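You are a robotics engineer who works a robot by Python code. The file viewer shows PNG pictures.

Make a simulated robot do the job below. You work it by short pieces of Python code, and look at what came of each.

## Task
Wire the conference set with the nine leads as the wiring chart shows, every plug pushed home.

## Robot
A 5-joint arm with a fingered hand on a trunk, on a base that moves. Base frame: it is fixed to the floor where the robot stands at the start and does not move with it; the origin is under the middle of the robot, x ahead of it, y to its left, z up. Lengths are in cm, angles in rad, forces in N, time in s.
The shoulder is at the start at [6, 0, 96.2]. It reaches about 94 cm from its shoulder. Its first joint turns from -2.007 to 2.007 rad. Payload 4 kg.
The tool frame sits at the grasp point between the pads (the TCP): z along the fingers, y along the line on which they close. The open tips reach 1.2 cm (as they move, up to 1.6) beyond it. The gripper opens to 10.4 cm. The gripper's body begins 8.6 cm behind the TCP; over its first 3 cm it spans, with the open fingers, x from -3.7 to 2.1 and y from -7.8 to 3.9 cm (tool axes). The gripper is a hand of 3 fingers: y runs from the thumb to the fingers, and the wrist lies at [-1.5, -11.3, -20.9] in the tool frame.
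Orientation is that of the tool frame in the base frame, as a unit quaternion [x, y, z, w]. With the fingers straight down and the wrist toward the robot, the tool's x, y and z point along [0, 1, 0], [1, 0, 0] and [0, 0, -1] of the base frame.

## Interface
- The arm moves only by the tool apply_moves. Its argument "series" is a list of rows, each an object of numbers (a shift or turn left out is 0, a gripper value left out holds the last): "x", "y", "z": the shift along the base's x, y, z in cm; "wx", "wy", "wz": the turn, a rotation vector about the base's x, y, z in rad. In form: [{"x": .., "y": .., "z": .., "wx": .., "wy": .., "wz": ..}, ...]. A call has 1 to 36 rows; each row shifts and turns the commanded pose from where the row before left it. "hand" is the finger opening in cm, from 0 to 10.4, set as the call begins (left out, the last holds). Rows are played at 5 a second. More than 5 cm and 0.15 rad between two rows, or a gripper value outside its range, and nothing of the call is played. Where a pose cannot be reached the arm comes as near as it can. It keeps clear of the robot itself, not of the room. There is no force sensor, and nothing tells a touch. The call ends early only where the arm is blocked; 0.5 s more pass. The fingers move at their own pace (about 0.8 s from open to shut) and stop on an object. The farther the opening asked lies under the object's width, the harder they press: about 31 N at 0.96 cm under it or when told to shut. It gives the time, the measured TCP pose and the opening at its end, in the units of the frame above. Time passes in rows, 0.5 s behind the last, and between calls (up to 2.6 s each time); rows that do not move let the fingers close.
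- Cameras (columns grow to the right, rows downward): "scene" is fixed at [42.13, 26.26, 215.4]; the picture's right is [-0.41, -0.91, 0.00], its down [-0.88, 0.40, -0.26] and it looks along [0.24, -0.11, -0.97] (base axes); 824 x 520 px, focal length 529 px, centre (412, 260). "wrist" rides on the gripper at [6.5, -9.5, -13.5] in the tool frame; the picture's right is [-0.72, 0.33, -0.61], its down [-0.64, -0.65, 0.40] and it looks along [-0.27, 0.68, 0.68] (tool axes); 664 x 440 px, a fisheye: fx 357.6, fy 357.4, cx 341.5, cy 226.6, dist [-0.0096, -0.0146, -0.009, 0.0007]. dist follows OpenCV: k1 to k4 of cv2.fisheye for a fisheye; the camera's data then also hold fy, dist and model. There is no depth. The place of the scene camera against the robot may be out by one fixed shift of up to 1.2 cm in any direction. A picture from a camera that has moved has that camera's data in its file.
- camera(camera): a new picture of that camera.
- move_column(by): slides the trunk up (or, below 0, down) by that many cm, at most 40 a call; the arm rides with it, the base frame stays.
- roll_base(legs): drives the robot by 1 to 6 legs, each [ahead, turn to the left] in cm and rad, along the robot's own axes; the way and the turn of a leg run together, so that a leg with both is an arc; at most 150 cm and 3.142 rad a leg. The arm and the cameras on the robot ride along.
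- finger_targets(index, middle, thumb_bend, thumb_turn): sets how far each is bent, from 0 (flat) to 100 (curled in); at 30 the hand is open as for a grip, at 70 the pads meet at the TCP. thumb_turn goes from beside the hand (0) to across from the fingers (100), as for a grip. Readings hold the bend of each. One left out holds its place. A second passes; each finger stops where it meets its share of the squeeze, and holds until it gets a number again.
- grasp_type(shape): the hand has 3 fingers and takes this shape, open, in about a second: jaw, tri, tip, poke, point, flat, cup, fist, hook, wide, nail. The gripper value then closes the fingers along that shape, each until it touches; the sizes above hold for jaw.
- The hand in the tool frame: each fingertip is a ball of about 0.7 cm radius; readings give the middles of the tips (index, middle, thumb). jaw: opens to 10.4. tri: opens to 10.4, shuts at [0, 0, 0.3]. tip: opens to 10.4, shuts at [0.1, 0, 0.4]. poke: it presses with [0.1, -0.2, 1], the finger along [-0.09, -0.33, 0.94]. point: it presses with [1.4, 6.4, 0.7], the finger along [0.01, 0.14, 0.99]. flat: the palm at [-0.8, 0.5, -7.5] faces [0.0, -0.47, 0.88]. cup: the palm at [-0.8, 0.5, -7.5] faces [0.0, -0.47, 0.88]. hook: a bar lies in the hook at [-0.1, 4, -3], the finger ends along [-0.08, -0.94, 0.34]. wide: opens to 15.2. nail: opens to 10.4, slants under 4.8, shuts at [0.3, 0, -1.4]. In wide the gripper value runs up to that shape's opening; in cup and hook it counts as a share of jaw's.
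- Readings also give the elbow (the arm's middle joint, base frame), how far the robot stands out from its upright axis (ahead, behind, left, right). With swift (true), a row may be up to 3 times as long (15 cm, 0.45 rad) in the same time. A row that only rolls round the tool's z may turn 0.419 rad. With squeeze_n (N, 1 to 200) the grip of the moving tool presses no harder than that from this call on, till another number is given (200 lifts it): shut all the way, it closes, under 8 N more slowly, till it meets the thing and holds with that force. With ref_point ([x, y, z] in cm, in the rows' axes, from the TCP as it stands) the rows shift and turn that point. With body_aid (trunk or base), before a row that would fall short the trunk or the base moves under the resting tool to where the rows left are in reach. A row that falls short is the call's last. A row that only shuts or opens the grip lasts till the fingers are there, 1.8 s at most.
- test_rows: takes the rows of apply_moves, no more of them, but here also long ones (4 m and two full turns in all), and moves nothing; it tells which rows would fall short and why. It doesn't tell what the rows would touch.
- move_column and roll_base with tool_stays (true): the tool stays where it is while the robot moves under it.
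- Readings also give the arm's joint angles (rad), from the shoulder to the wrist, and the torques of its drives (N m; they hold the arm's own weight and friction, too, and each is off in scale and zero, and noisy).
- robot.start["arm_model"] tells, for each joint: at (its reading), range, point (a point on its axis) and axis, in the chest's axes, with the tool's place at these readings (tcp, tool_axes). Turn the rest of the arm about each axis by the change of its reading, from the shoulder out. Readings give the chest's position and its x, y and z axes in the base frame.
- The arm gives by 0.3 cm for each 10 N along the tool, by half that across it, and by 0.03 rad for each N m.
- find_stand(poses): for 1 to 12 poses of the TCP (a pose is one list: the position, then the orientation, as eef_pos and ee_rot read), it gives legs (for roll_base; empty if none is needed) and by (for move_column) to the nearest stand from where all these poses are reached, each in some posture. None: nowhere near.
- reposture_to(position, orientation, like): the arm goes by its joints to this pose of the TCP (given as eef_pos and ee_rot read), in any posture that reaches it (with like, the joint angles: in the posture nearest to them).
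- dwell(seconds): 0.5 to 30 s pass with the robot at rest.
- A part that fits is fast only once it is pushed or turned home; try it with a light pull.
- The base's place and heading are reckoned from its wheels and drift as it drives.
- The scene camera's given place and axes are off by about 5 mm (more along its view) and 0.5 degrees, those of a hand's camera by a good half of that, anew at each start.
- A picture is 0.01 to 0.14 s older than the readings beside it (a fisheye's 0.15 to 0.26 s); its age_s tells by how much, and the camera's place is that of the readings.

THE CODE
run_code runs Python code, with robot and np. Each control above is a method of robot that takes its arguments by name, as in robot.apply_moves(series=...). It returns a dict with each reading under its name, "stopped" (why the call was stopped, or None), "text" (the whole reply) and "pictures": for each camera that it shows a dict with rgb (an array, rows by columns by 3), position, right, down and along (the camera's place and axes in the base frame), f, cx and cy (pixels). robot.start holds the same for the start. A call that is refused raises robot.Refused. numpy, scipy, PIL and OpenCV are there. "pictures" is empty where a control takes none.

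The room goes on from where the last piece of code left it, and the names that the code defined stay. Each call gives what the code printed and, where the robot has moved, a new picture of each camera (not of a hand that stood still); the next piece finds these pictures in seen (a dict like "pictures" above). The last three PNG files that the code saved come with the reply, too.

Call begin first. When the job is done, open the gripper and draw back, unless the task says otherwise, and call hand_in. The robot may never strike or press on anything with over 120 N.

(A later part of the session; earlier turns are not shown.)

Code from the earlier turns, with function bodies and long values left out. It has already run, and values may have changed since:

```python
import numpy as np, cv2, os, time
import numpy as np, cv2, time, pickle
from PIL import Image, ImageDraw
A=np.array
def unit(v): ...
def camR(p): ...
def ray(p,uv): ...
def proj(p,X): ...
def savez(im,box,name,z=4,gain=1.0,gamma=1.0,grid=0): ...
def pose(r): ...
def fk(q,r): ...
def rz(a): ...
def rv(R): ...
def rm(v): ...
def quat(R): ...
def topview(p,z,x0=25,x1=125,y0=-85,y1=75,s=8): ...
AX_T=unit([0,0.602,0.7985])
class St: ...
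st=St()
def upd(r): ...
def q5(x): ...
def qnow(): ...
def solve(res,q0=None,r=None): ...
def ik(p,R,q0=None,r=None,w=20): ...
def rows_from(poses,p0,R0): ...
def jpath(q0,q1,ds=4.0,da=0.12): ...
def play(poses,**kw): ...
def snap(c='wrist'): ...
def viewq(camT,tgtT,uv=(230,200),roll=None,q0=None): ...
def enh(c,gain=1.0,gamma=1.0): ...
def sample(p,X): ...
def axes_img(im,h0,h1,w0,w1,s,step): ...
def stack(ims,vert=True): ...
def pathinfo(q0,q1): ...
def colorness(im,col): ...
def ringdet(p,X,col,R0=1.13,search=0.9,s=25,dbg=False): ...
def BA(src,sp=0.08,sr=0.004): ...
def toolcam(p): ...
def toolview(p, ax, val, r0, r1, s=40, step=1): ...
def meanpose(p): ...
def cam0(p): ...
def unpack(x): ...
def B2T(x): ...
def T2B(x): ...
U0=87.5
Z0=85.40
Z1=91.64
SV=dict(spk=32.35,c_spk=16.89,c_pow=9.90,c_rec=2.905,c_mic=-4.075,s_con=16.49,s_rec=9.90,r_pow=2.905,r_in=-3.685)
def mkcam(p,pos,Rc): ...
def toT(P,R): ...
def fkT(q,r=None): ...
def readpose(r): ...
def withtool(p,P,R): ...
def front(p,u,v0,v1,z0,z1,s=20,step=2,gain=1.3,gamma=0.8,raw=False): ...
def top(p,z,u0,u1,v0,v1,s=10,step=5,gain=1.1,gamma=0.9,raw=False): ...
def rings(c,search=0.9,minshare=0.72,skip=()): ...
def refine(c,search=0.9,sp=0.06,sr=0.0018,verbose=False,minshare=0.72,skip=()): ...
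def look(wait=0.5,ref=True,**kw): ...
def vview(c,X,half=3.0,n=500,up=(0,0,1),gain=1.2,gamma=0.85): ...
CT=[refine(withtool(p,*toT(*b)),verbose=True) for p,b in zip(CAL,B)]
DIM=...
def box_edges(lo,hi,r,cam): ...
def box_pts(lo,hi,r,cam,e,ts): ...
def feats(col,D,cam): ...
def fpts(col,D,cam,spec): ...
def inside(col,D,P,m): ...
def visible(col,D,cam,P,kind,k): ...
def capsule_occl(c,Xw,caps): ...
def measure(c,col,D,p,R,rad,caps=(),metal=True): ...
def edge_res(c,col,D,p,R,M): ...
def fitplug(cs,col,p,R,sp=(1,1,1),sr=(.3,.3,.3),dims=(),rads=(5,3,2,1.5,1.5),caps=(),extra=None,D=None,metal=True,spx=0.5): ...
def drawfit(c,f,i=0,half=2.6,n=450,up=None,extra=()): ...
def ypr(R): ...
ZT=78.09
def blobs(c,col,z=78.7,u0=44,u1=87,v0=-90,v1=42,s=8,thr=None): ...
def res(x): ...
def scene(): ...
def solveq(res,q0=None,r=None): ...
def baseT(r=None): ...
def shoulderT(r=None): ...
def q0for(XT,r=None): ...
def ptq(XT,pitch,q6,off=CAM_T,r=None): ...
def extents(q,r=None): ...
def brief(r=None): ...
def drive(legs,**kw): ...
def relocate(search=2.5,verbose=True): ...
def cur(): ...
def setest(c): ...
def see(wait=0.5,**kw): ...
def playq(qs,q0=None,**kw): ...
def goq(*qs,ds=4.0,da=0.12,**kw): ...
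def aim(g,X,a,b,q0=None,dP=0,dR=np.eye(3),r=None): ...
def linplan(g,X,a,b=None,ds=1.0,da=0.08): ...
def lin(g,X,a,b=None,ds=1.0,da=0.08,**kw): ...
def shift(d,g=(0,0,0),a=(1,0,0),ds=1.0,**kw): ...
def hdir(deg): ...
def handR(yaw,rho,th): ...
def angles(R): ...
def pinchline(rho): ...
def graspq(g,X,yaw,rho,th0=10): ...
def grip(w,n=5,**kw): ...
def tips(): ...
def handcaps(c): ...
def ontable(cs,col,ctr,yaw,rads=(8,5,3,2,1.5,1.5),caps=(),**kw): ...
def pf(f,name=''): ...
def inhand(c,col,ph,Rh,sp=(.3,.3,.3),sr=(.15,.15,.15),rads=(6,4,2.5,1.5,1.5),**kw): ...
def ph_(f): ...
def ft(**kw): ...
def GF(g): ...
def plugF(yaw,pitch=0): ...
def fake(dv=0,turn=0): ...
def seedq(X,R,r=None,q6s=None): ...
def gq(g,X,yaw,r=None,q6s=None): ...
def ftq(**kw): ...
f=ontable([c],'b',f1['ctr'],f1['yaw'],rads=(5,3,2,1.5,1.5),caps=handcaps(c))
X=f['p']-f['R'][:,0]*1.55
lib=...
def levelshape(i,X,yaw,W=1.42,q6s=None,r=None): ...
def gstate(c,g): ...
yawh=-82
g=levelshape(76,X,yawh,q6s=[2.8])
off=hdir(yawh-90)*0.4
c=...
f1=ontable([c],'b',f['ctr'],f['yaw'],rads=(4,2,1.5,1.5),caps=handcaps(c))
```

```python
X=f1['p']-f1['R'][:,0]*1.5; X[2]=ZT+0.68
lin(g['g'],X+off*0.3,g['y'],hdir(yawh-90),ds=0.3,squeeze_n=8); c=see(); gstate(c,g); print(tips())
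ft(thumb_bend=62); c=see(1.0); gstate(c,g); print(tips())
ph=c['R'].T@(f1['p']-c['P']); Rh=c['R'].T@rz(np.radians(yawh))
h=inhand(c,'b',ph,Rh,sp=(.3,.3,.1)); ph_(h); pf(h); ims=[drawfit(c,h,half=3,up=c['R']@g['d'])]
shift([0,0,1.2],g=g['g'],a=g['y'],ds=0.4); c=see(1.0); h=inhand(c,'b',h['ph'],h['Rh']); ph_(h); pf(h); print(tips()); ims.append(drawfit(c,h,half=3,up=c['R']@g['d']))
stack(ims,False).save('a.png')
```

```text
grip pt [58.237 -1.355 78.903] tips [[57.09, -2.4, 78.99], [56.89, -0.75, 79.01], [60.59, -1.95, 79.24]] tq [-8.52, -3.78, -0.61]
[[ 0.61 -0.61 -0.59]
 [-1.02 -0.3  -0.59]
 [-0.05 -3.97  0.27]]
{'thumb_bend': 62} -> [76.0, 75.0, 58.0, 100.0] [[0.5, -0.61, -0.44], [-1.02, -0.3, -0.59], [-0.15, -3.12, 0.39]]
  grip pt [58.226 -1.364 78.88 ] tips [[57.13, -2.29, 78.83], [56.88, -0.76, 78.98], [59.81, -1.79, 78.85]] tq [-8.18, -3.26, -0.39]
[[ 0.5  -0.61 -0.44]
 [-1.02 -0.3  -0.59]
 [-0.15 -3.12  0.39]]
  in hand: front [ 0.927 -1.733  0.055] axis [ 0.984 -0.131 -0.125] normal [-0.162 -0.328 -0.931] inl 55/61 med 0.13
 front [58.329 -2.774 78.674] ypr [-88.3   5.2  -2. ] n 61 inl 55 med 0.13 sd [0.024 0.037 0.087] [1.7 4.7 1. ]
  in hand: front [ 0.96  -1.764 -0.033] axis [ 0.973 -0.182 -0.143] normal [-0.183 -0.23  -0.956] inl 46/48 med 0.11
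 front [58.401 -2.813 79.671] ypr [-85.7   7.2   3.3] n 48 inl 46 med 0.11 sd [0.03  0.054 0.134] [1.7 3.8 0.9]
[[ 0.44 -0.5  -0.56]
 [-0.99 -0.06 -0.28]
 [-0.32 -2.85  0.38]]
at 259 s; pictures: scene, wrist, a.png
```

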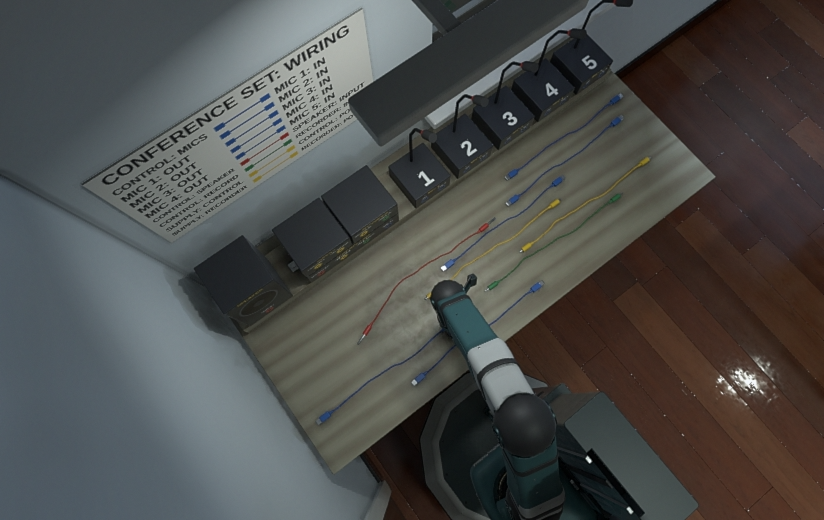

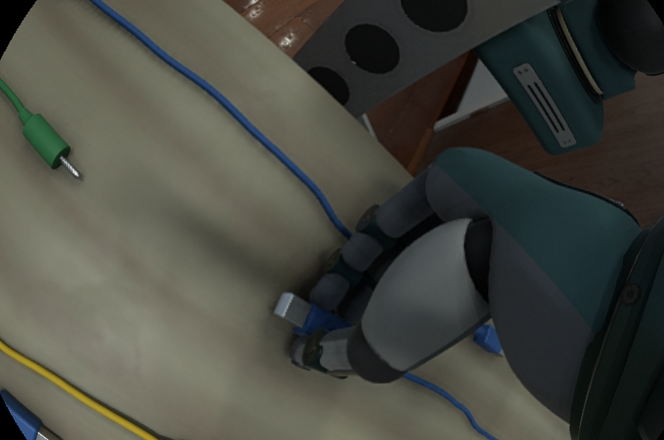

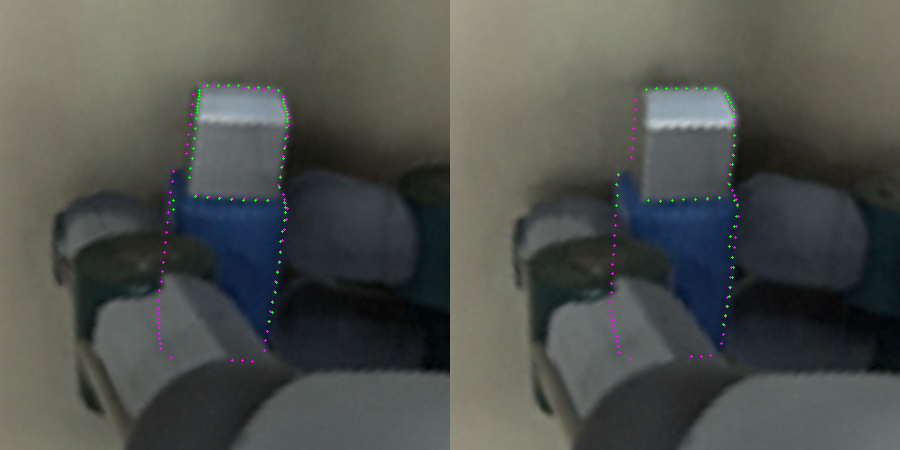

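```python
ims=[]
upd(robot.apply_moves(series=[dict(x=0)],squeeze_n=15))
for i,m_ in [(77,76.5),(78,78),(79,79.5)]:
    ft(index=i,middle=m_); c=see(0.5); h=inhand(c,'b',h['ph'],h['Rh']); ph_(h); pf(h); print(tips().ravel(),'side',np.degrees(np.arcsin(AX_T@h['Rh'][:,1]))); ims.append(drawfit(c,h,half=3,up=c['R']@g['d']))
stack(ims,False).save('a.png')
```

```text
{'index': 77, 'middle': 76.5} -> [78.0, 77.0, 58.0, 100.0] [[0.44, -0.93, -0.87], [-1.09, -0.63, -0.93], [-0.34, -3.18, 0.33]]
  in hand: front [ 0.89  -1.936  0.056] axis [ 0.966 -0.145 -0.212] normal [-0.248 -0.314 -0.916] inl 38/49 med 0.19
 front [58.595 -2.752 79.645] ypr [-89.   10.4  -1.9] n 49 inl 38 med 0.19 sd [0.03  0.063 0.145] [1.6 5.6 1.2]
[ 0.44 -0.93 -0.87 -1.09 -0.63 -0.93 -0.34 -3.18  0.33] side -17.087811003803452
{'index': 78, 'middle': 78} -> [77.0, 78.0, 56.0, 100.0] [[0.48, -0.7, -0.71], [-0.99, -0.81, -1.2], [-0.13, -3.04, 0.43]]
  in hand: front [ 0.986 -1.821  0.192] axis [ 0.96  -0.183 -0.211] normal [-0.266 -0.368 -0.891] inl 37/47 med 0.15
 front [58.523 -2.832 79.474] ypr [-86.9  11.   -5.8] n 47 inl 37 med 0.15 sd [0.03  0.065 0.152] [1.6 7.2 0.9]
[ 0.52 -0.86 -0.85 -0.99 -0.81 -1.2  -0.11 -3.19  0.41] side -13.15385968083633
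{'index': 79, 'middle': 79.5} -> [78.0, 79.0, 69.0, 100.0] [[0.51, -0.93, -0.94], [-1.05, -0.86, -1.38], [-0.38, -3.09, 0.41]]
  in hand: front [ 0.832 -1.959  0.161] axis [ 0.935 -0.316 -0.164] normal [-0.256 -0.276 -0.927] inl 39/50 med 0.14
 front [58.653 -2.691 79.556] ypr [-78.5  10.9  -1.6] n 50 inl 39 med 0.14 sd [0.028 0.069 0.145] [1.6 7.1 0.7]
[ 0.51 -0.93 -0.94 -1.05 -0.86 -1.38 -0.38 -3.09  0.41] side -16.034183868021838
at 264 s; pictures: scene, wrist, a.png
```

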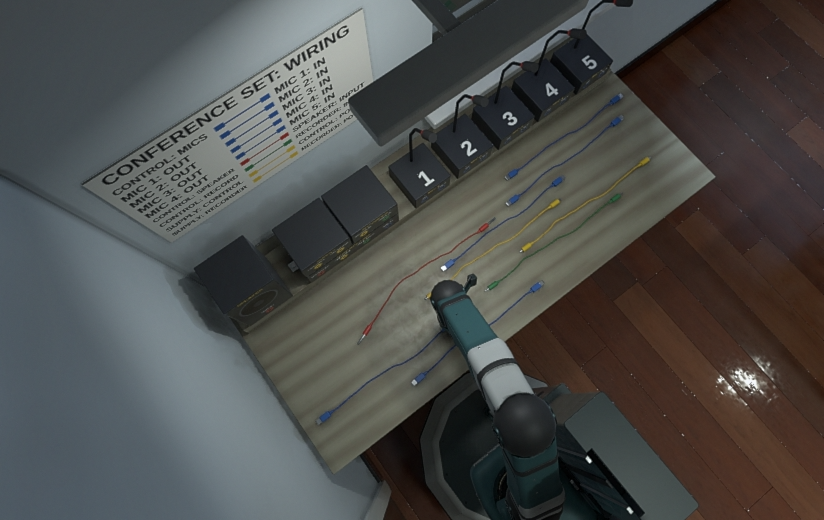

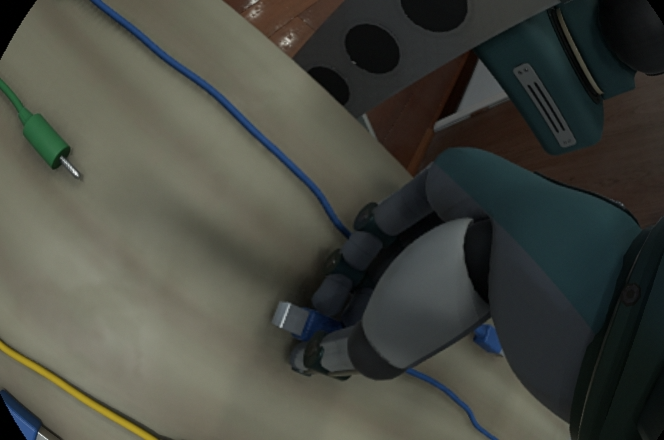

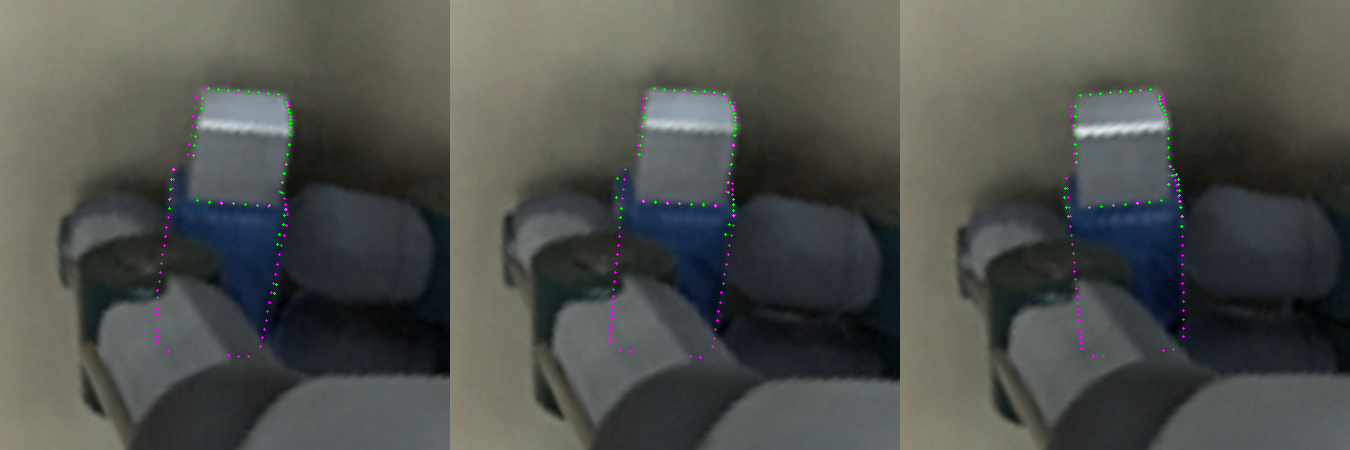

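```python
L=st.log
for i,c_ in enumerate(L[-14:]): print(len(L)-14+i,c_['r']['time_s'])
stack([stack([savez(L[i]['rgb'],(255,275,335,355),None,8,1.5,.75) for i in (-4,-1)],False),stack([savez(L[i]['rgb'],(245,265,325,345),None,8,1.5,.75) for i in (-7,-15)],False)]).save('a.png')
print(os.cpu_count())
import importlib
for m_ in ('numba','torch','jax','skimage','mujoco','cffi'): print(m_,importlib.util.find_spec(m_) is not None)
import shutil; print(shutil.which('gcc'),shutil.which('cc'))
```

```text
34 242.7
35 244.1
36 245.3
37 246.4
38 248.6
39 251.1
40 252.3
41 253.4
42 254.6
43 256.6
44 258.7
45 260.5
46 262.4
47 263.9
2
numba False
torch False
jax False
skimage False
mujoco True
cffi False
None None
at 264 s; pictures: a.png
```

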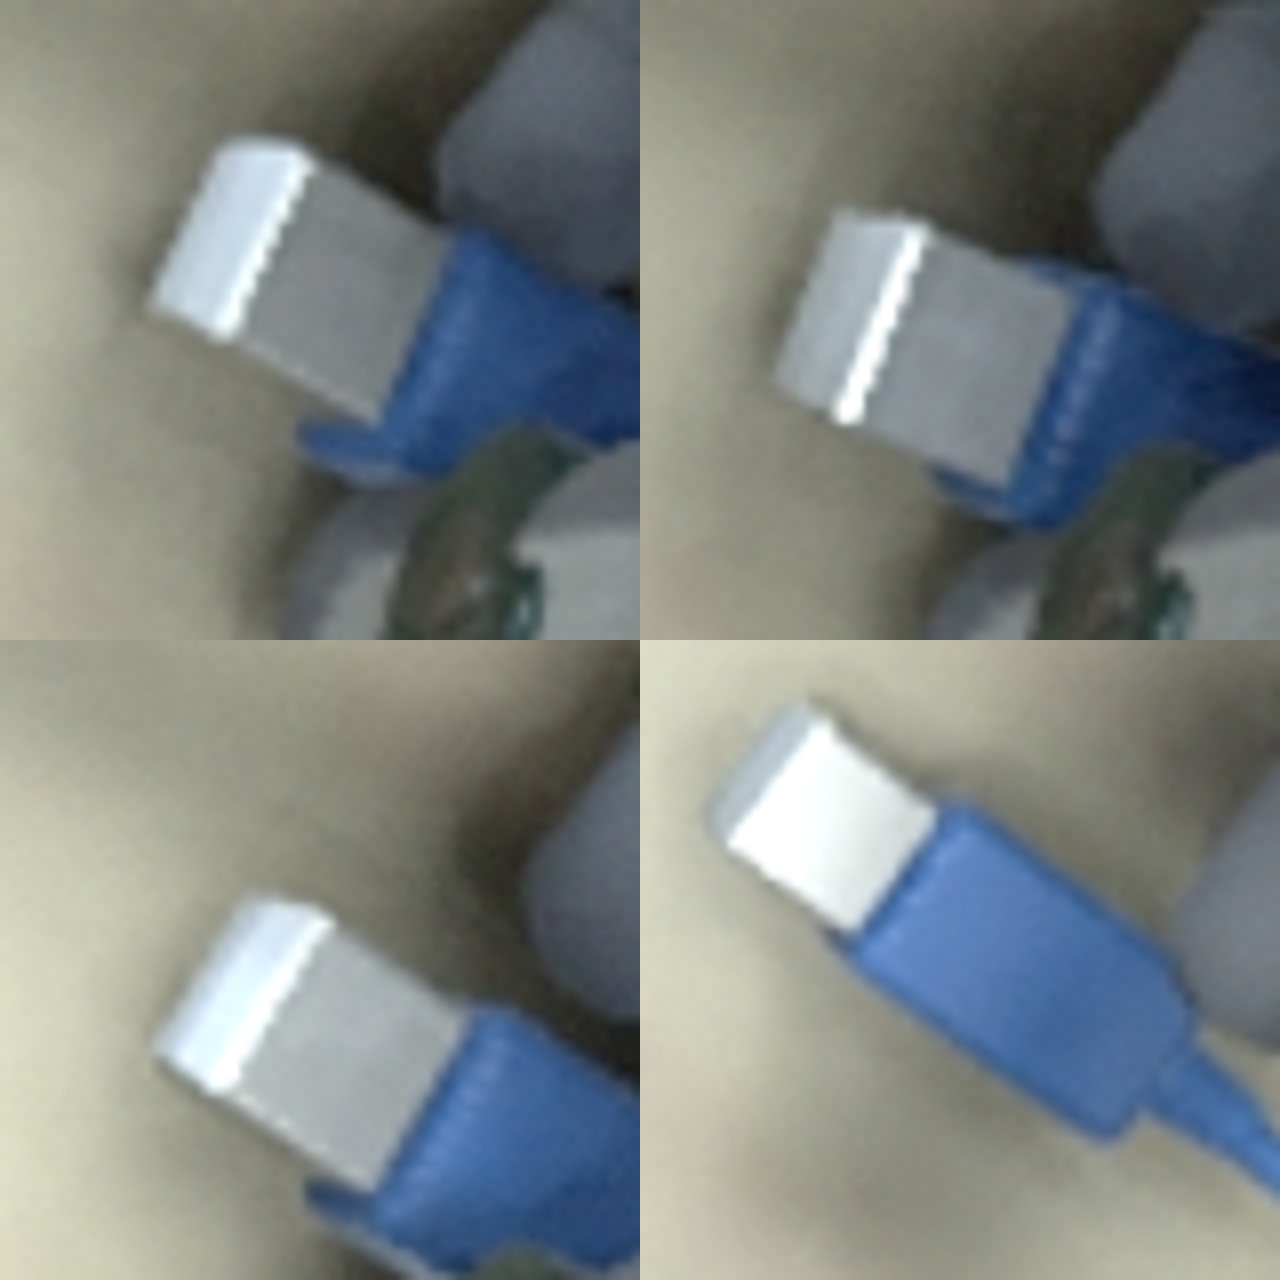

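```python
lib = r'''
from scipy.spatial import ConvexHull
import itertools
def rbox_topo():
    ns=[unit(n) for n in itertools.product((0,1),repeat=3) if any(n)]
    S=A([(s,A(s)*n) for s in itertools.product((-1,1),repeat=3) for n in ns]); sg,nn=S[:,0],S[:,1]
    V=sg*1.0+nn*0.3; H=ConvexHull(V); F={}
    for eq,sx in zip(H.equations,H.simplices): F.setdefault(tuple(np.round(eq[:3],3)+0.0),set()).update(sx)
    faces=[]
    for n,ix in F.items():
        n=A(n); ix=A(sorted(ix)); c=V[ix].mean(0); a=unit(V[ix[0]]-c); b=np.cross(n,a)
        faces.append((n,ix[np.argsort(np.arctan2((V[ix]-c)@b,(V[ix]-c)@a))]))
    big=[i for i,(n,ix) in enumerate(faces) if len(ix)>3]; lab=[]
    for n,ix in faces: lab.append(int(np.argmax([faces[j][0]@n for j in big])))
    return sg,nn,[f[1] for f in faces],A([f[0] for f in faces]),A(lab),A([np.abs(faces[j][0]).max()>.99 for j in big])
RB=rbox_topo()
def part_box(lo,hi,r):
    sg,nn,F,N,lab,flat=RB; lo=A(lo); hi=A(hi)
    return (lo+hi)/2+sg*((hi-lo)/2-r)+nn*r,F,N,lab,flat
def part_rev(prof,K,ph0):
    """body of revolution about x; prof = (x,r) from back to front; sectors fixed to the view"""
    an=ph0+(np.arange(K)+.5)*2*np.pi/K; k=1/np.cos(np.pi/K)**.67
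    V=A([[x,r*k*np.cos(a),r*k*np.sin(a)] for x,r in prof for a in an]); F=[];N=[];lab=[];flat=[]; nl=0
    for j in range(len(prof)-1):
        dx,dr=prof[j+1][0]-prof[j][0],prof[j+1][1]-prof[j][1]; long_=dx>0.3; grp=1 if long_ else 3
        for i in range(K):
            a=an[i]+np.pi/K; F.append(A([j*K+i,j*K+(i+1)%K,(j+1)*K+(i+1)%K,(j+1)*K+i])); N.append(unit([-dr,dx*np.cos(a),dx*np.sin(a)])); lab.append(nl+i//grp)
        nl+=K//grp; flat+=[long_]*(K//grp)
    for j,s in((0,-1),(len(prof)-1,1)):
        F.append(j*K+np.arange(K)); N.append(A([s,0,0.])); lab.append(nl); nl+=1; flat.append(False)
    return V,F,A(N),A(lab),A(flat)
def parts(col,D,cam):
    if col=='b':
        return [part_box([-D['Lb'],-D['wb'],-D['hb']],[0,D['wb'],D['hb']],D['rr']),part_box([-D['rt'],-D['wt'],-D['ht']],[D['Lt'],D['wt'],D['ht']],D['rt'])]
    ph=np.arctan2(cam[2],cam[1]); e=D.get('rr',.07); rt=min(D.get('rt',.12),D['rp']*.95); rb,rp,L=D['rb'],D['rp'],D['Lt']
    return [part_rev([(-D['Lb'],rb-e),(-D['Lb']+e,rb),(-e,rb),(0,rb-e)],24,ph),part_rev([(0,rp),(L-rt,rp),(L-rt*.29,rp-rt*.29),(L,rp-rt)],18,ph)]
SS=6
def render(c,col,D,p,R,box,sig):
    x0,y0,w,h=box; cam=R.T@(c['position']-p); L=np.zeros((h*SS,w*SS),np.uint8); PP=parts(col,D,cam)
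    offs=[1,1+len(PP[0][4])]; nl=offs[1]+len(PP[1][4])
    for k in((0,1) if cam[0]>0 else (1,0)):
        V,F,N,lab,flat=PP[k]; uv=np.round(((proj(c,p+V@R.T)-A([x0,y0])+.5)*SS-.5)*16).astype(np.int32)
        vis=((cam-V[[f[0] for f in F]])*N).sum(1)>0
        for j in sorted(np.where(vis)[0],key=lambda j:flat[lab[j]]):
            if col=='b' and k==1 and N[j][0]<-.1: continue
            cv2.fillConvexPoly(L,uv[F[j]],int(offs[k]+lab[j]),8,4)
    pix=(np.arange(h*SS)[:,None]//SS)*w+np.arange(w*SS)[None,:]//SS
    C=np.bincount((pix*nl+L).ravel(),minlength=h*w*nl).reshape(h,w,nl).astype(np.float32)/SS**2
    return cv2.GaussianBlur(C,(0,0),sig),np.r_[False,PP[0][4],PP[1][4]]
def capmask(c,box,caps):
    x0,y0,w,h=box; yy,xx=np.mgrid[y0:y0+h,x0:x0+w]; d=ray(c,np.stack([xx,yy],-1).astype(float)); bad=np.zeros((h,w),bool)
    for a,b,r in caps:
        for t in np.linspace(0,1,7):
            s=a+(b-a)*t-c['position']; bad|=(s@s-(d@s)**2)<r*r
    return bad
def thumbcaps(c):
    P,R=c['P'],c['R']; T=A(c['r']['fingertips'],float)[2]
    caps=[(T+A([0,-.1,-.2]),T+A([0,-.45,-1.5]),0.72),(T+A([0.45,-.45,-1.5]),T+A([-.4,-.45,-1.5]),0.82),(T+A([0,-.4,-1.8]),T+A([0,.1,-4.2]),0.85),(T+A([0,.2,-4.6]),T+A([-.3,.2,-7]),1.3)]
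    return [(P+R@a,P+R@b,r) for a,b,r in caps]
def rfit(cs,col,p,R,sp=(.3,.3,.3),sr=(.2,.2,.2),dims=(),sigs=(1.6,1.1,.7,.7),its=3,D=None,caps=None,extra=None,keep=None,neff=3.0):
    D=dict(D or DIM[col]); p0=A(p,float); R0=R; x=np.r_[np.zeros(6),[D[k] for k in dims]]; x0=x.copy()
    sr=A(sr,float); act=[0,1,2,3,4,5] if col=='b' else [0,1,2,4,5]; act+=list(range(6,len(x)))
    pri=np.r_[sp,sr,[0.1]*len(dims)]; stp=np.r_[[.02]*3,.03,.02,.02,[.015]*len(dims)]
    def un(x): return p0+x[:3],R0@rm(x[3:6]),{**D,**dict(zip(dims,x[6:]))}
    for sig in sigs:
        p,R,Dx=un(x); VW=[]
        for c in cs:
            uv=proj(c,p+A([[a,b,e] for a in(-Dx['Lb'],Dx['Lt']) for b in(-.7,.7) for e in(-.6,.6)])@R.T)
            lo=np.maximum(np.floor(uv.min(0)-8),0).astype(int); hi=np.minimum(np.ceil(uv.max(0)+8),[664,440]).astype(int); box=(*lo,*(hi-lo))
            I=c['rgb'][lo[1]:hi[1],lo[0]:hi[0]].astype(np.float32)
            bad=capmask(c,box,(thumbcaps(c) if caps is None else caps)+[(p-R[:,0]*(Dx['Lb']+.25),p-R[:,0]*(Dx['Lb']+1.5),.36)])
            if keep is not None: bad|=~keep(c,box)
            sil=render(c,col,Dx,p,R,box,.3)[0][...,0]<.5
            dist=cv2.distanceTransform((~sil).astype(np.uint8),cv2.DIST_L2,5); gap=1.2+sig*1.5
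            out=(dist>gap).astype(np.float32); B=cv2.GaussianBlur(I*out[...,None],(0,0),1.5,None,1.5)+1e-3*cv2.GaussianBlur(I*out[...,None],(0,0),5)
            B=B/(cv2.GaussianBlur(out,(0,0),1.5)+1e-3*cv2.GaussianBlur(out,(0,0),5)+1e-12)[...,None]
            if sig>.75: I=cv2.GaussianBlur(I,(0,0),np.sqrt(sig*sig-.49))
            m=(dist<=gap+.5)&~bad; yy,xx=np.where(m); e=np.stack([xx,yy],1)-(uv.mean(0)-lo)
            ax=unit(proj(c,p+R[:,0])-proj(c,p)); VW.append(dict(c=c,box=box,m=m,I=I[m],B=B[m],s=e@ax/20,t=e@A([ax[1],-ax[0]])/20,w=np.ones(m.sum()),full=I))
        for it in range(its):
            Hs=np.diag(1/pri[act]**2); gs=((x0-x)/pri**2)[act]; cost=0; npx=0
            for v in VW:
                if len(v['s'])<30: continue
                def des(x):
                    p,R,Dx=un(x); C,flat=render(v['c'],col,Dx,p,R,v['box'],sig); return C[v['m']],flat
                C,flat=des(x); use=C.sum(0)>.3; use[0]=False; fl=use&flat
                def mk(C): return np.c_[C[:,use],C[:,fl]*v['s'][:,None],(C[:,fl]*v['t'][:,None]) if col=='b' else np.zeros((len(C),0))]
                def tgt(C): return v['I']-(1-C[:,use].sum(1))[:,None]*v['B']
                M=mk(C); Y=tgt(C); nu=use.sum(); rid=np.r_[np.full(nu,.02),np.full(M.shape[1]-nu,.3)]
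                c0=np.zeros((M.shape[1],3)); c0[:nu]=(C[:,use].T@v['I'])/C[:,use].sum(0)[:,None]
                for _ in range(3):
                    w=v['w']; N=M.T@(M*w[:,None])+np.diag(rid); K=np.linalg.solve(N,M.T@(Y*w[:,None])+rid[:,None]*c0)
                    E=Y-M@K; e2=(E**2).mean(1); v['w']=1/(1+e2/7.0**2)
                w=v['w']; J=[]
                for j in act:
                    dx=np.zeros(len(x)); dx[j]=stp[j]; Ca,Cb=des(x+dx)[0],des(x-dx)[0]
                    G=((mk(Ca)@K-tgt(Ca))-(mk(Cb)@K-tgt(Cb)))/(2*stp[j]); J.append(G-M@np.linalg.solve(N,M.T@(G*w[:,None])))
                J=A(J); k=1/(5.0*neff)**2
                Hs=Hs+k*np.einsum('ipc,jpc,p->ij',J,J,w); gs=gs+k*np.einsum('ipc,pc,p->i',J,E,w)
                cost+=np.log1p(e2/49).sum(); npx+=len(w); v['E']=E
            if extra:
                e0=A(extra(*un(x)[:2])); Je=A([(A(extra(*un(x+np.eye(len(x))[j]*1e-4)[:2]))-e0)/1e-4 for j in act]); Hs=Hs+Je@Je.T; gs=gs-Je@e0
            d=np.linalg.solve(Hs,gs); d/=max(1,np.abs(d/stp[act]).max()/12); x[act]+=d
    p,R,Dx=un(x); sd=np.zeros(len(x)); sd[act]=np.sqrt(np.diag(np.linalg.inv(Hs)))
    return dict(p=p,R=R,D=Dx,col=col,sd=sd,n=npx,inl=npx,med=cost/max(npx,1),VW=VW)
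def drawr(c,f,half=2.6,n=450,up=(0,0,1),extra=(),ctr=None):
    col,D,p,R=f['col'],f['D'],f['p'],f['R']; X=p+R[:,0]*(D['Lt']-1.8)/2 if ctr is None else ctr
    I,pr=vview(c,X,half,n,up,1.4,.75); d=ImageDraw.Draw(I); cam=R.T@(c['position']-p)
    for kind,spec in feats(col,D,cam):
        P,_=fpts(col,D,cam,spec); ok=visible(col,D,cam,P,kind,spec[0])
        for a in pr(p+P[ok]@R.T): d.ellipse([a[0]-1,a[1]-1,a[0]+1,a[1]+1],fill=(255,0,255))
    if col=='b':
        sg=np.sign(cam[2])
        for x_,w_,h_ in((D['Lt']-.3*D['rt'],D['wt'],D['ht']-.3*D['rt']),(-.3*D['rr'],D['wb'],D['hb']-.3*D['rr'])):
            for a in pr(p+A([[x_,t*w_,sg*h_] for t in np.linspace(-.9,.9,7)])@R.T): d.ellipse([a[0]-1,a[1]-1,a[0]+1,a[1]+1],fill=(255,0,0))
    for Y in extra:
        a=pr(A(Y,float)); d.line([a[0]-6,a[1],a[0]+6,a[1]],fill=(255,128,0)); d.line([a[0],a[1]-6,a[0],a[1]+6],fill=(255,128,0))
    return I
def pf(f,name=''): print(name,'front',f['p'],'ypr',np.round(ypr(f['R']),1),'n',f['n'],'cost %.2f'%f['med'],'sd',f['sd'][:3],np.round(np.degrees(f['sd'][3:6]),1))
'''
open('lib17.py','w').write(lib); exec(lib)
t0=time.time()
cs=[CT[i] for i in (6,7,8,10)]
fb=rfit(cs,'b',A([71.112,-10.311,78.699]),rz(np.radians(91)),sr=(.005,.005,.1),dims=('Lb','wb','hb','Lt','wt','ht','rr','rt'),caps=[],sigs=(1.1,.7,.7)); pf(fb); print({k:round(float(v),3) for k,v in fb['D'].items()},time.time()-t0)
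stack([drawr(c_,fb,n=350) for c_ in cs],False).save('a.png')
```

```text
front [ 71.152 -10.269  78.615] ypr [91.2  0.2 -0.3] n 7633 cost 0.36 sd [0.004 0.004 0.004] [0.2 0.1 0.1]
{'Lb': 2.594, 'wb': 0.772, 'hb': 0.702, 'Lt': 1.211, 'wt': 0.685, 'ht': 0.508, 'rr': 0.159, 'rt': 0.13} 4.732751846313477
at 264 s; pictures: a.png
```

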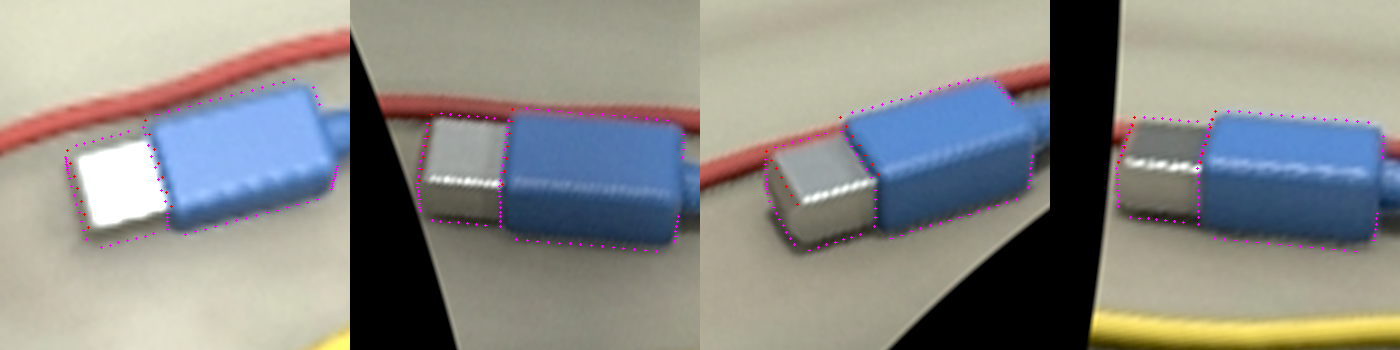

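```python
lib = r'''
def render(c,col,D,p,R,box,sig,view=None):
    x0,y0,w,h=box; cam=R.T@(c['position']-p); L=np.zeros((h*SS,w*SS),np.uint8); view=cam if view is None else view; PP=parts(col,D,view)
    offs=[1,1+len(PP[0][4])]; nl=offs[1]+len(PP[1][4]); wv=unit(view)
    for k in((0,1) if cam[0]>0 else (1,0)):
        V,F,N,lab,flat=PP[k]; uv=np.round(((proj(c,p+V@R.T)-A([x0,y0])+.5)*SS-.5)*16).astype(np.int32)
        vis=((cam-V[[f[0] for f in F]])*N).sum(1)>0; nv=N@wv; fl=flat[lab]; l2=lab.copy()
        if col=='b':
            good=fl&(nv>0.13); ax=N[good]
            ok=(np.abs(N-(np.maximum(N@ax.T,0))@ax).max(1)<0.45) if len(ax) else good
            ok&=(np.abs(N-(np.maximum(N@ax.T,0))@ax).max(1)<0.05)
            gi=np.where(good)[0]
            for j in np.where(vis&~ok)[0]: l2[j]=lab[gi[np.argmax(N[gi]@N[j]+0.3*nv[gi])]]
        else:
            good=nv>0.4*np.hypot(wv[1],wv[2]); good[-2:]=nv[-2:]>0.15; gi=np.where(good&(fl|(np.arange(len(F))>=len(F)-2)))[0]
            for j in np.where(vis&~good)[0]: l2[j]=lab[gi[np.argmax(N[gi]@N[j])]]
        for j in sorted(np.where(vis)[0],key=lambda j:fl[j]):
            if col=='b' and k==1 and N[j][0]<-.1: continue
            cv2.fillConvexPoly(L,uv[F[j]],int(offs[k]+l2[j]),8,4)
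    pix=(np.arange(h*SS)[:,None]//SS)*w+np.arange(w*SS)[None,:]//SS
    C=np.bincount((pix*nl+L).ravel(),minlength=h*w*nl).reshape(h,w,nl).astype(np.float32)/SS**2
    return cv2.GaussianBlur(C,(0,0),sig),np.r_[False,PP[0][4],PP[1][4]]
'''
s17=open('lib17.py').read()
s17=s17.replace("p,R,Dx=un(x); C,flat=render(v['c'],col,Dx,p,R,v['box'],sig); return","p,R,Dx=un(x); C,flat=render(v['c'],col,Dx,p,R,v['box'],sig,vw); return").replace("                def des(x):","                vw=un(x)[1].T@(v['c']['position']-un(x)[0])\n                def des(x):")
open('lib17.py','w').write(s17+lib); exec(s17+lib)
t0=time.time()
cs=[CT[i] for i in (6,7,8,10)]
fb=rfit(cs,'b',A([71.112,-10.311,78.699]),rz(np.radians(91)),sr=(.005,.005,.1),dims=('Lb','wb','hb','Lt','wt','ht','rr','rt'),caps=[],sigs=(.7,.7,.7)); pf(fb); print({k:round(float(v),3) for k,v in fb['D'].items()},time.time()-t0)
ims=[drawr(c_,fb,n=350) for c_ in cs]
cs2=[st.log[i] for i in (33,38,41)]; ims2=[]
for c_ in cs2:
    f0=ontable([c_],'b',(58.5,-1.55),-90,caps=handcaps(c_))
    fb2=rfit([c_],'b',f0['p'],rz(np.radians(f0['yaw'])),sp=(.3,.3,.002),sr=(.002,.002,.1),dims=('wb','hb','Lt','wt','ht','rr','rt'),sigs=(.7,.7,.7)); pf(fb2); print({k:round(float(v),3) for k,v in fb2['D'].items()})
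    ims2.append(drawr(c_,fb2,n=350,up=(0,-1,0)))
stack([stack(ims,False),stack(ims2,False)]).save('a.png')
```

```text
front [ 71.099 -10.272  78.584] ypr [91.2 -0.8  0. ] n 7250 cost 0.45 sd [0.004 0.004 0.004] [0.2 0.1 0.1]
{'Lb': 2.589, 'wb': 0.721, 'hb': 0.711, 'Lt': 1.082, 'wt': 0.566, 'ht': 0.553, 'rr': 0.155, 'rt': 0.036} 5.615809917449951
 front [58.543 -2.9   78.7  ] ypr [-90.8   0.   -0. ] n 1794 cost 0.32 sd [0.003 0.009 0.002] [0.1 0.1 0.2]
{'Lb': 2.52, 'wb': 0.723, 'hb': 0.755, 'Lt': 1.201, 'wt': 0.526, 'ht': 0.419, 'rr': 0.207, 'rt': 0.059}
 front [58.427 -2.842 78.697] ypr [-90.8   0.    0. ] n 2368 cost 0.49 sd [0.002 0.007 0.002] [0.1 0.1 0.1]
{'Lb': 2.52, 'wb': 0.739, 'hb': 0.796, 'Lt': 1.092, 'wt': 0.535, 'ht': 0.457, 'rr': 0.23, 'rt': 0.07}
 front [58.525 -2.85  78.695] ypr [-89.7   0.1  -0. ] n 2417 cost 0.40 sd [0.003 0.006 0.002] [0.1 0.1 0.2]
{'Lb': 2.52, 'wb': 0.742, 'hb': 0.705, 'Lt': 1.12, 'wt': 0.585, 'ht': 0.516, 'rr': 0.257, 'rt': 0.088}
at 264 s; pictures: a.png
```

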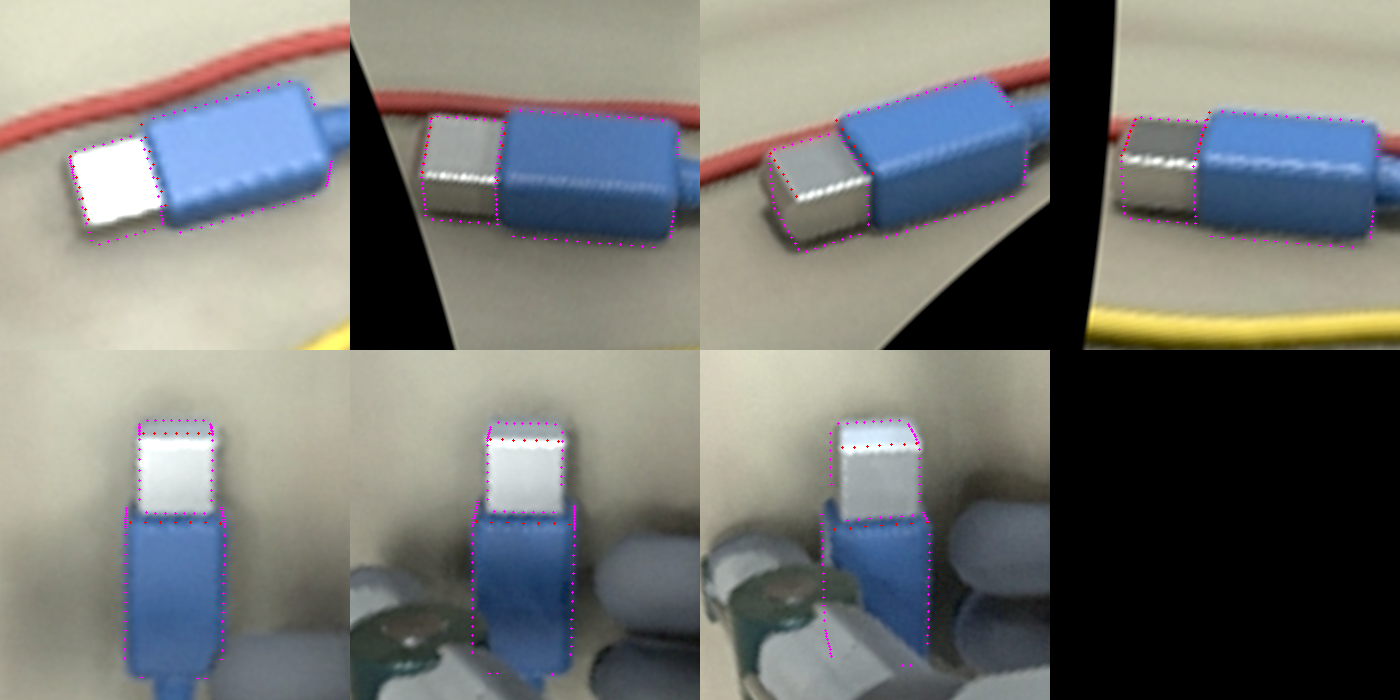

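```python
c_=st.log[38]; f0=ontable([c_],'b',(58.5,-1.55),-90,caps=handcaps(c_)); print(f0['p'])
u,v=f0['p'][:2]
a=top(c_,78.7+0.41,u-1.2,u+1.2,v-1.8,v+0.8,170,0.2,1.1,.9)
c_=CT[7]; f7=ontable([c_],'b',(71.1,-11.57),91); print(f7['p'])
b=front(c_,f7['p'][0]-0.55,f7['p'][1]-.8,f7['p'][1]+1.8,77.8,80.2,170,0.2)
c_=CT[8]; f8=ontable([c_],'b',(71.1,-11.57),91); print(f8['p'])
b2=front(c_,f8['p'][0]-0.55,f8['p'][1]-.8,f8['p'][1]+1.8,77.8,80.2,170,0.2)
s1=front(CT[8],U0,SV['c_mic']-1.3,SV['c_mic']+1.3,Z0-1.2,Z0+1.2,170,0.2,2,.7)
s2=front(CT[9],U0,SV['m1o']-1.3,SV['m1o']+1.3,Z0-1.2,Z0+1.2,170,0.2,2,.7)
s3=front(CT[8],U0,SV['r_in']-1.3,SV['r_in']+1.3,Z1-1.2,Z1+1.2,170,0.2,2,.7)
stack([stack([a,b,b2],False),stack([s1,s2,s3],False)]).save('a.png')
```

```text
[58.431 -2.786 78.697]
[ 71.105 -10.31   78.7  ]
[ 71.124 -10.338  78.693]
at 264 s; pictures: a.png
```

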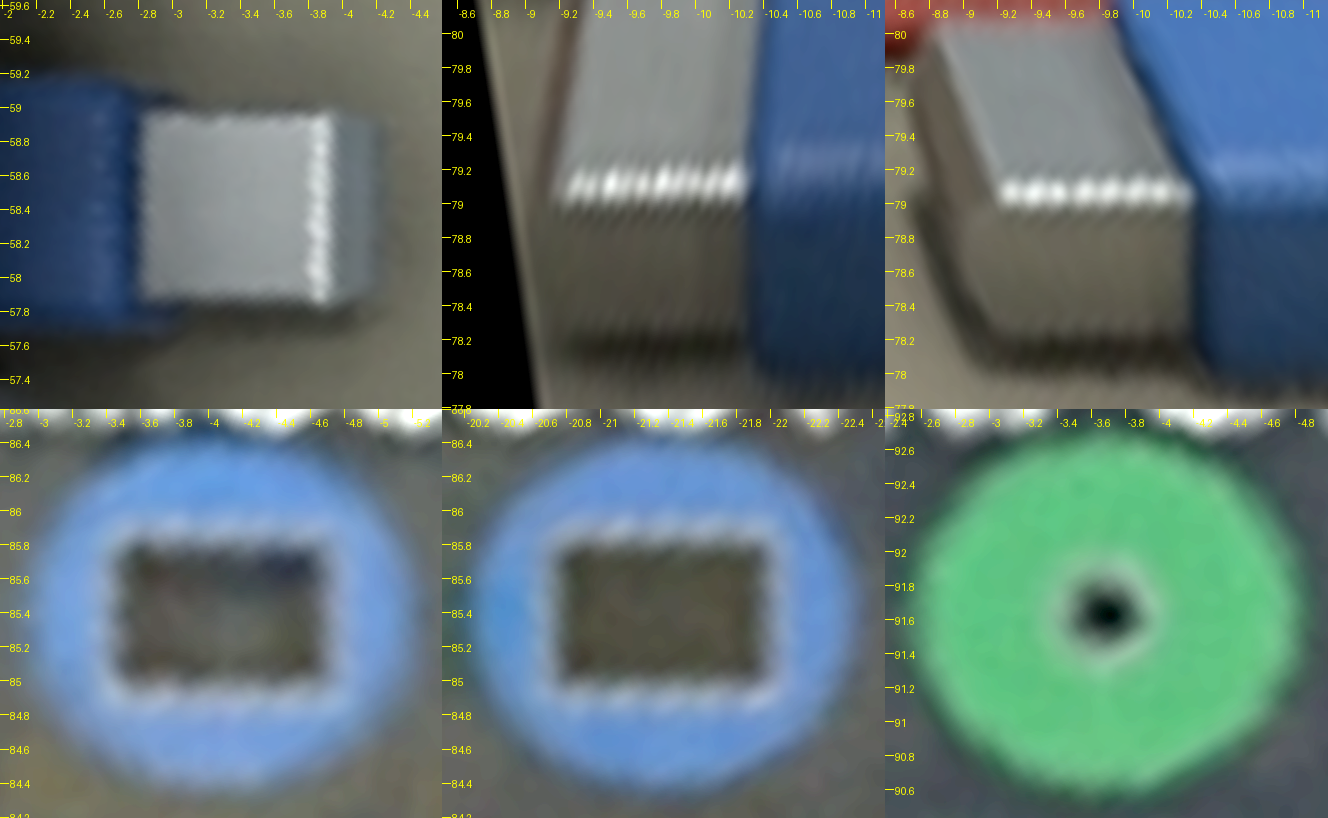

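```python
DIM['b']=dict(Lb=2.52,wb=0.715,hb=0.61,Lt=1.15,wt=0.565,ht=0.41,rr=0.13,rt=0.06)
ims=[]
for i in (33,34,38,39,41,42):
    c_=st.log[i]; f0=ontable([c_],'b',(58.5,-1.55),-90,caps=handcaps(c_)); t0=time.time()
    f_=rfit([c_],'b',f0['p'],rz(np.radians(f0['yaw'])),sp=(.5,.5,.5),sr=(.3,.3,.3),sigs=(1.1,.7,.7)); pf(f_,i)
p_,R_=f_['p'],f_['R']; cp=c_
for i in range(43,48):
    c_=st.log[i]; p_=c_['P']+c_['R']@cp['R'].T@(p_-cp['P']); R_=c_['R']@cp['R'].T@R_; cp=c_
    f_=rfit([c_],'b',p_,R_,sp=(.3,.3,.3),sr=(.2,.2,.2),sigs=(2.2,1.6,1.1,.7,.7)); pf(f_,i); p_,R_=f_['p'],f_['R']
    print('    tips in plug frame',np.round((c_['P']+A(c_['r']['fingertips'])@c_['R'].T-p_)@R_,2).tolist())
    ims.append(drawr(c_,f_,n=440,half=2,up=(0,-1,0)))
print(time.time()-t0)
stack([stack(ims[:3],False),stack(ims[3:],False)]).save('a.png')
```

```text
33 front [58.531 -2.767 78.297] ypr [-90.9  -0.   -1.7] n 1735 cost 0.37 sd [0.006 0.018 0.047] [0.9 0.7 0.2]
34 front [58.499 -2.876 78.616] ypr [-90.1   4.9  -0.3] n 2380 cost 0.64 sd [0.003 0.01  0.025] [0.5 0.4 0.1]
38 front [58.438 -2.779 78.525] ypr [-90.5   4.9   0.5] n 2313 cost 0.58 sd [0.004 0.01  0.023] [0.6 0.4 0.2]
39 front [58.568 -2.976 79.035] ypr [-89.2   5.1   0.6] n 2408 cost 0.33 sd [0.006 0.012 0.03 ] [0.5 0.5 0.2]
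41 front [58.549 -2.967 78.964] ypr [-89.    7.4  -1.1] n 2411 cost 0.56 sd [0.005 0.011 0.024] [0.4 0.5 0.2]
42 front [58.531 -3.004 79.083] ypr [-89.5   5.6  -0.1] n 2397 cost 0.34 sd [0.006 0.012 0.028] [0.5 0.4 0.2]
43 front [58.429 -2.981 79.082] ypr [-87.8   6.6  -0.9] n 1990 cost 0.26 sd [0.01  0.015 0.039] [0.6 0.6 0.3]
    tips in plug frame [[-0.77, -1.26, -0.19], [-2.28, -1.46, 0.14], [-1.16, 1.43, -0.07]]
44 front [58.475 -3.014 80.096] ypr [-85.3   8.6   1.5] n 2043 cost 0.25 sd [0.007 0.012 0.031] [0.4 0.4 0.2]
    tips in plug frame [[-0.93, -1.34, -0.1], [-2.45, -1.47, -0.17], [-1.36, 1.26, -0.23]]
45 front [58.622 -2.87  79.86 ] ypr [-88.5  10.5  -2.6] n 2038 cost 0.32 sd [0.006 0.011 0.026] [0.4 0.6 0.2]
    tips in plug frame [[-0.55, -1.25, 0.44], [-2.06, -1.44, 0.78], [-1.21, 1.33, 0.27]]
46 front [58.597 -2.951 79.658] ypr [-87.6  13.9   0.1] n 1945 cost 0.32 sd [0.008 0.013 0.035] [0.5 0.5 0.2]
    tips in plug frame [[-0.51, -1.25, 0.69], [-1.86, -1.26, 1.46], [-1.0, 1.4, 0.35]]
47 front [58.685 -2.944 79.296] ypr [-77.6  27.8  -2.8] n 1819 cost 0.39 sd [0.008 0.02  0.036] [0.3 0.6 0.2]
    tips in plug frame [[-0.3, -1.23, 1.24], [-1.42, -1.07, 2.41], [-0.76, 1.41, 0.98]]
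8.539386987686157
at 264 s; pictures: a.png
```

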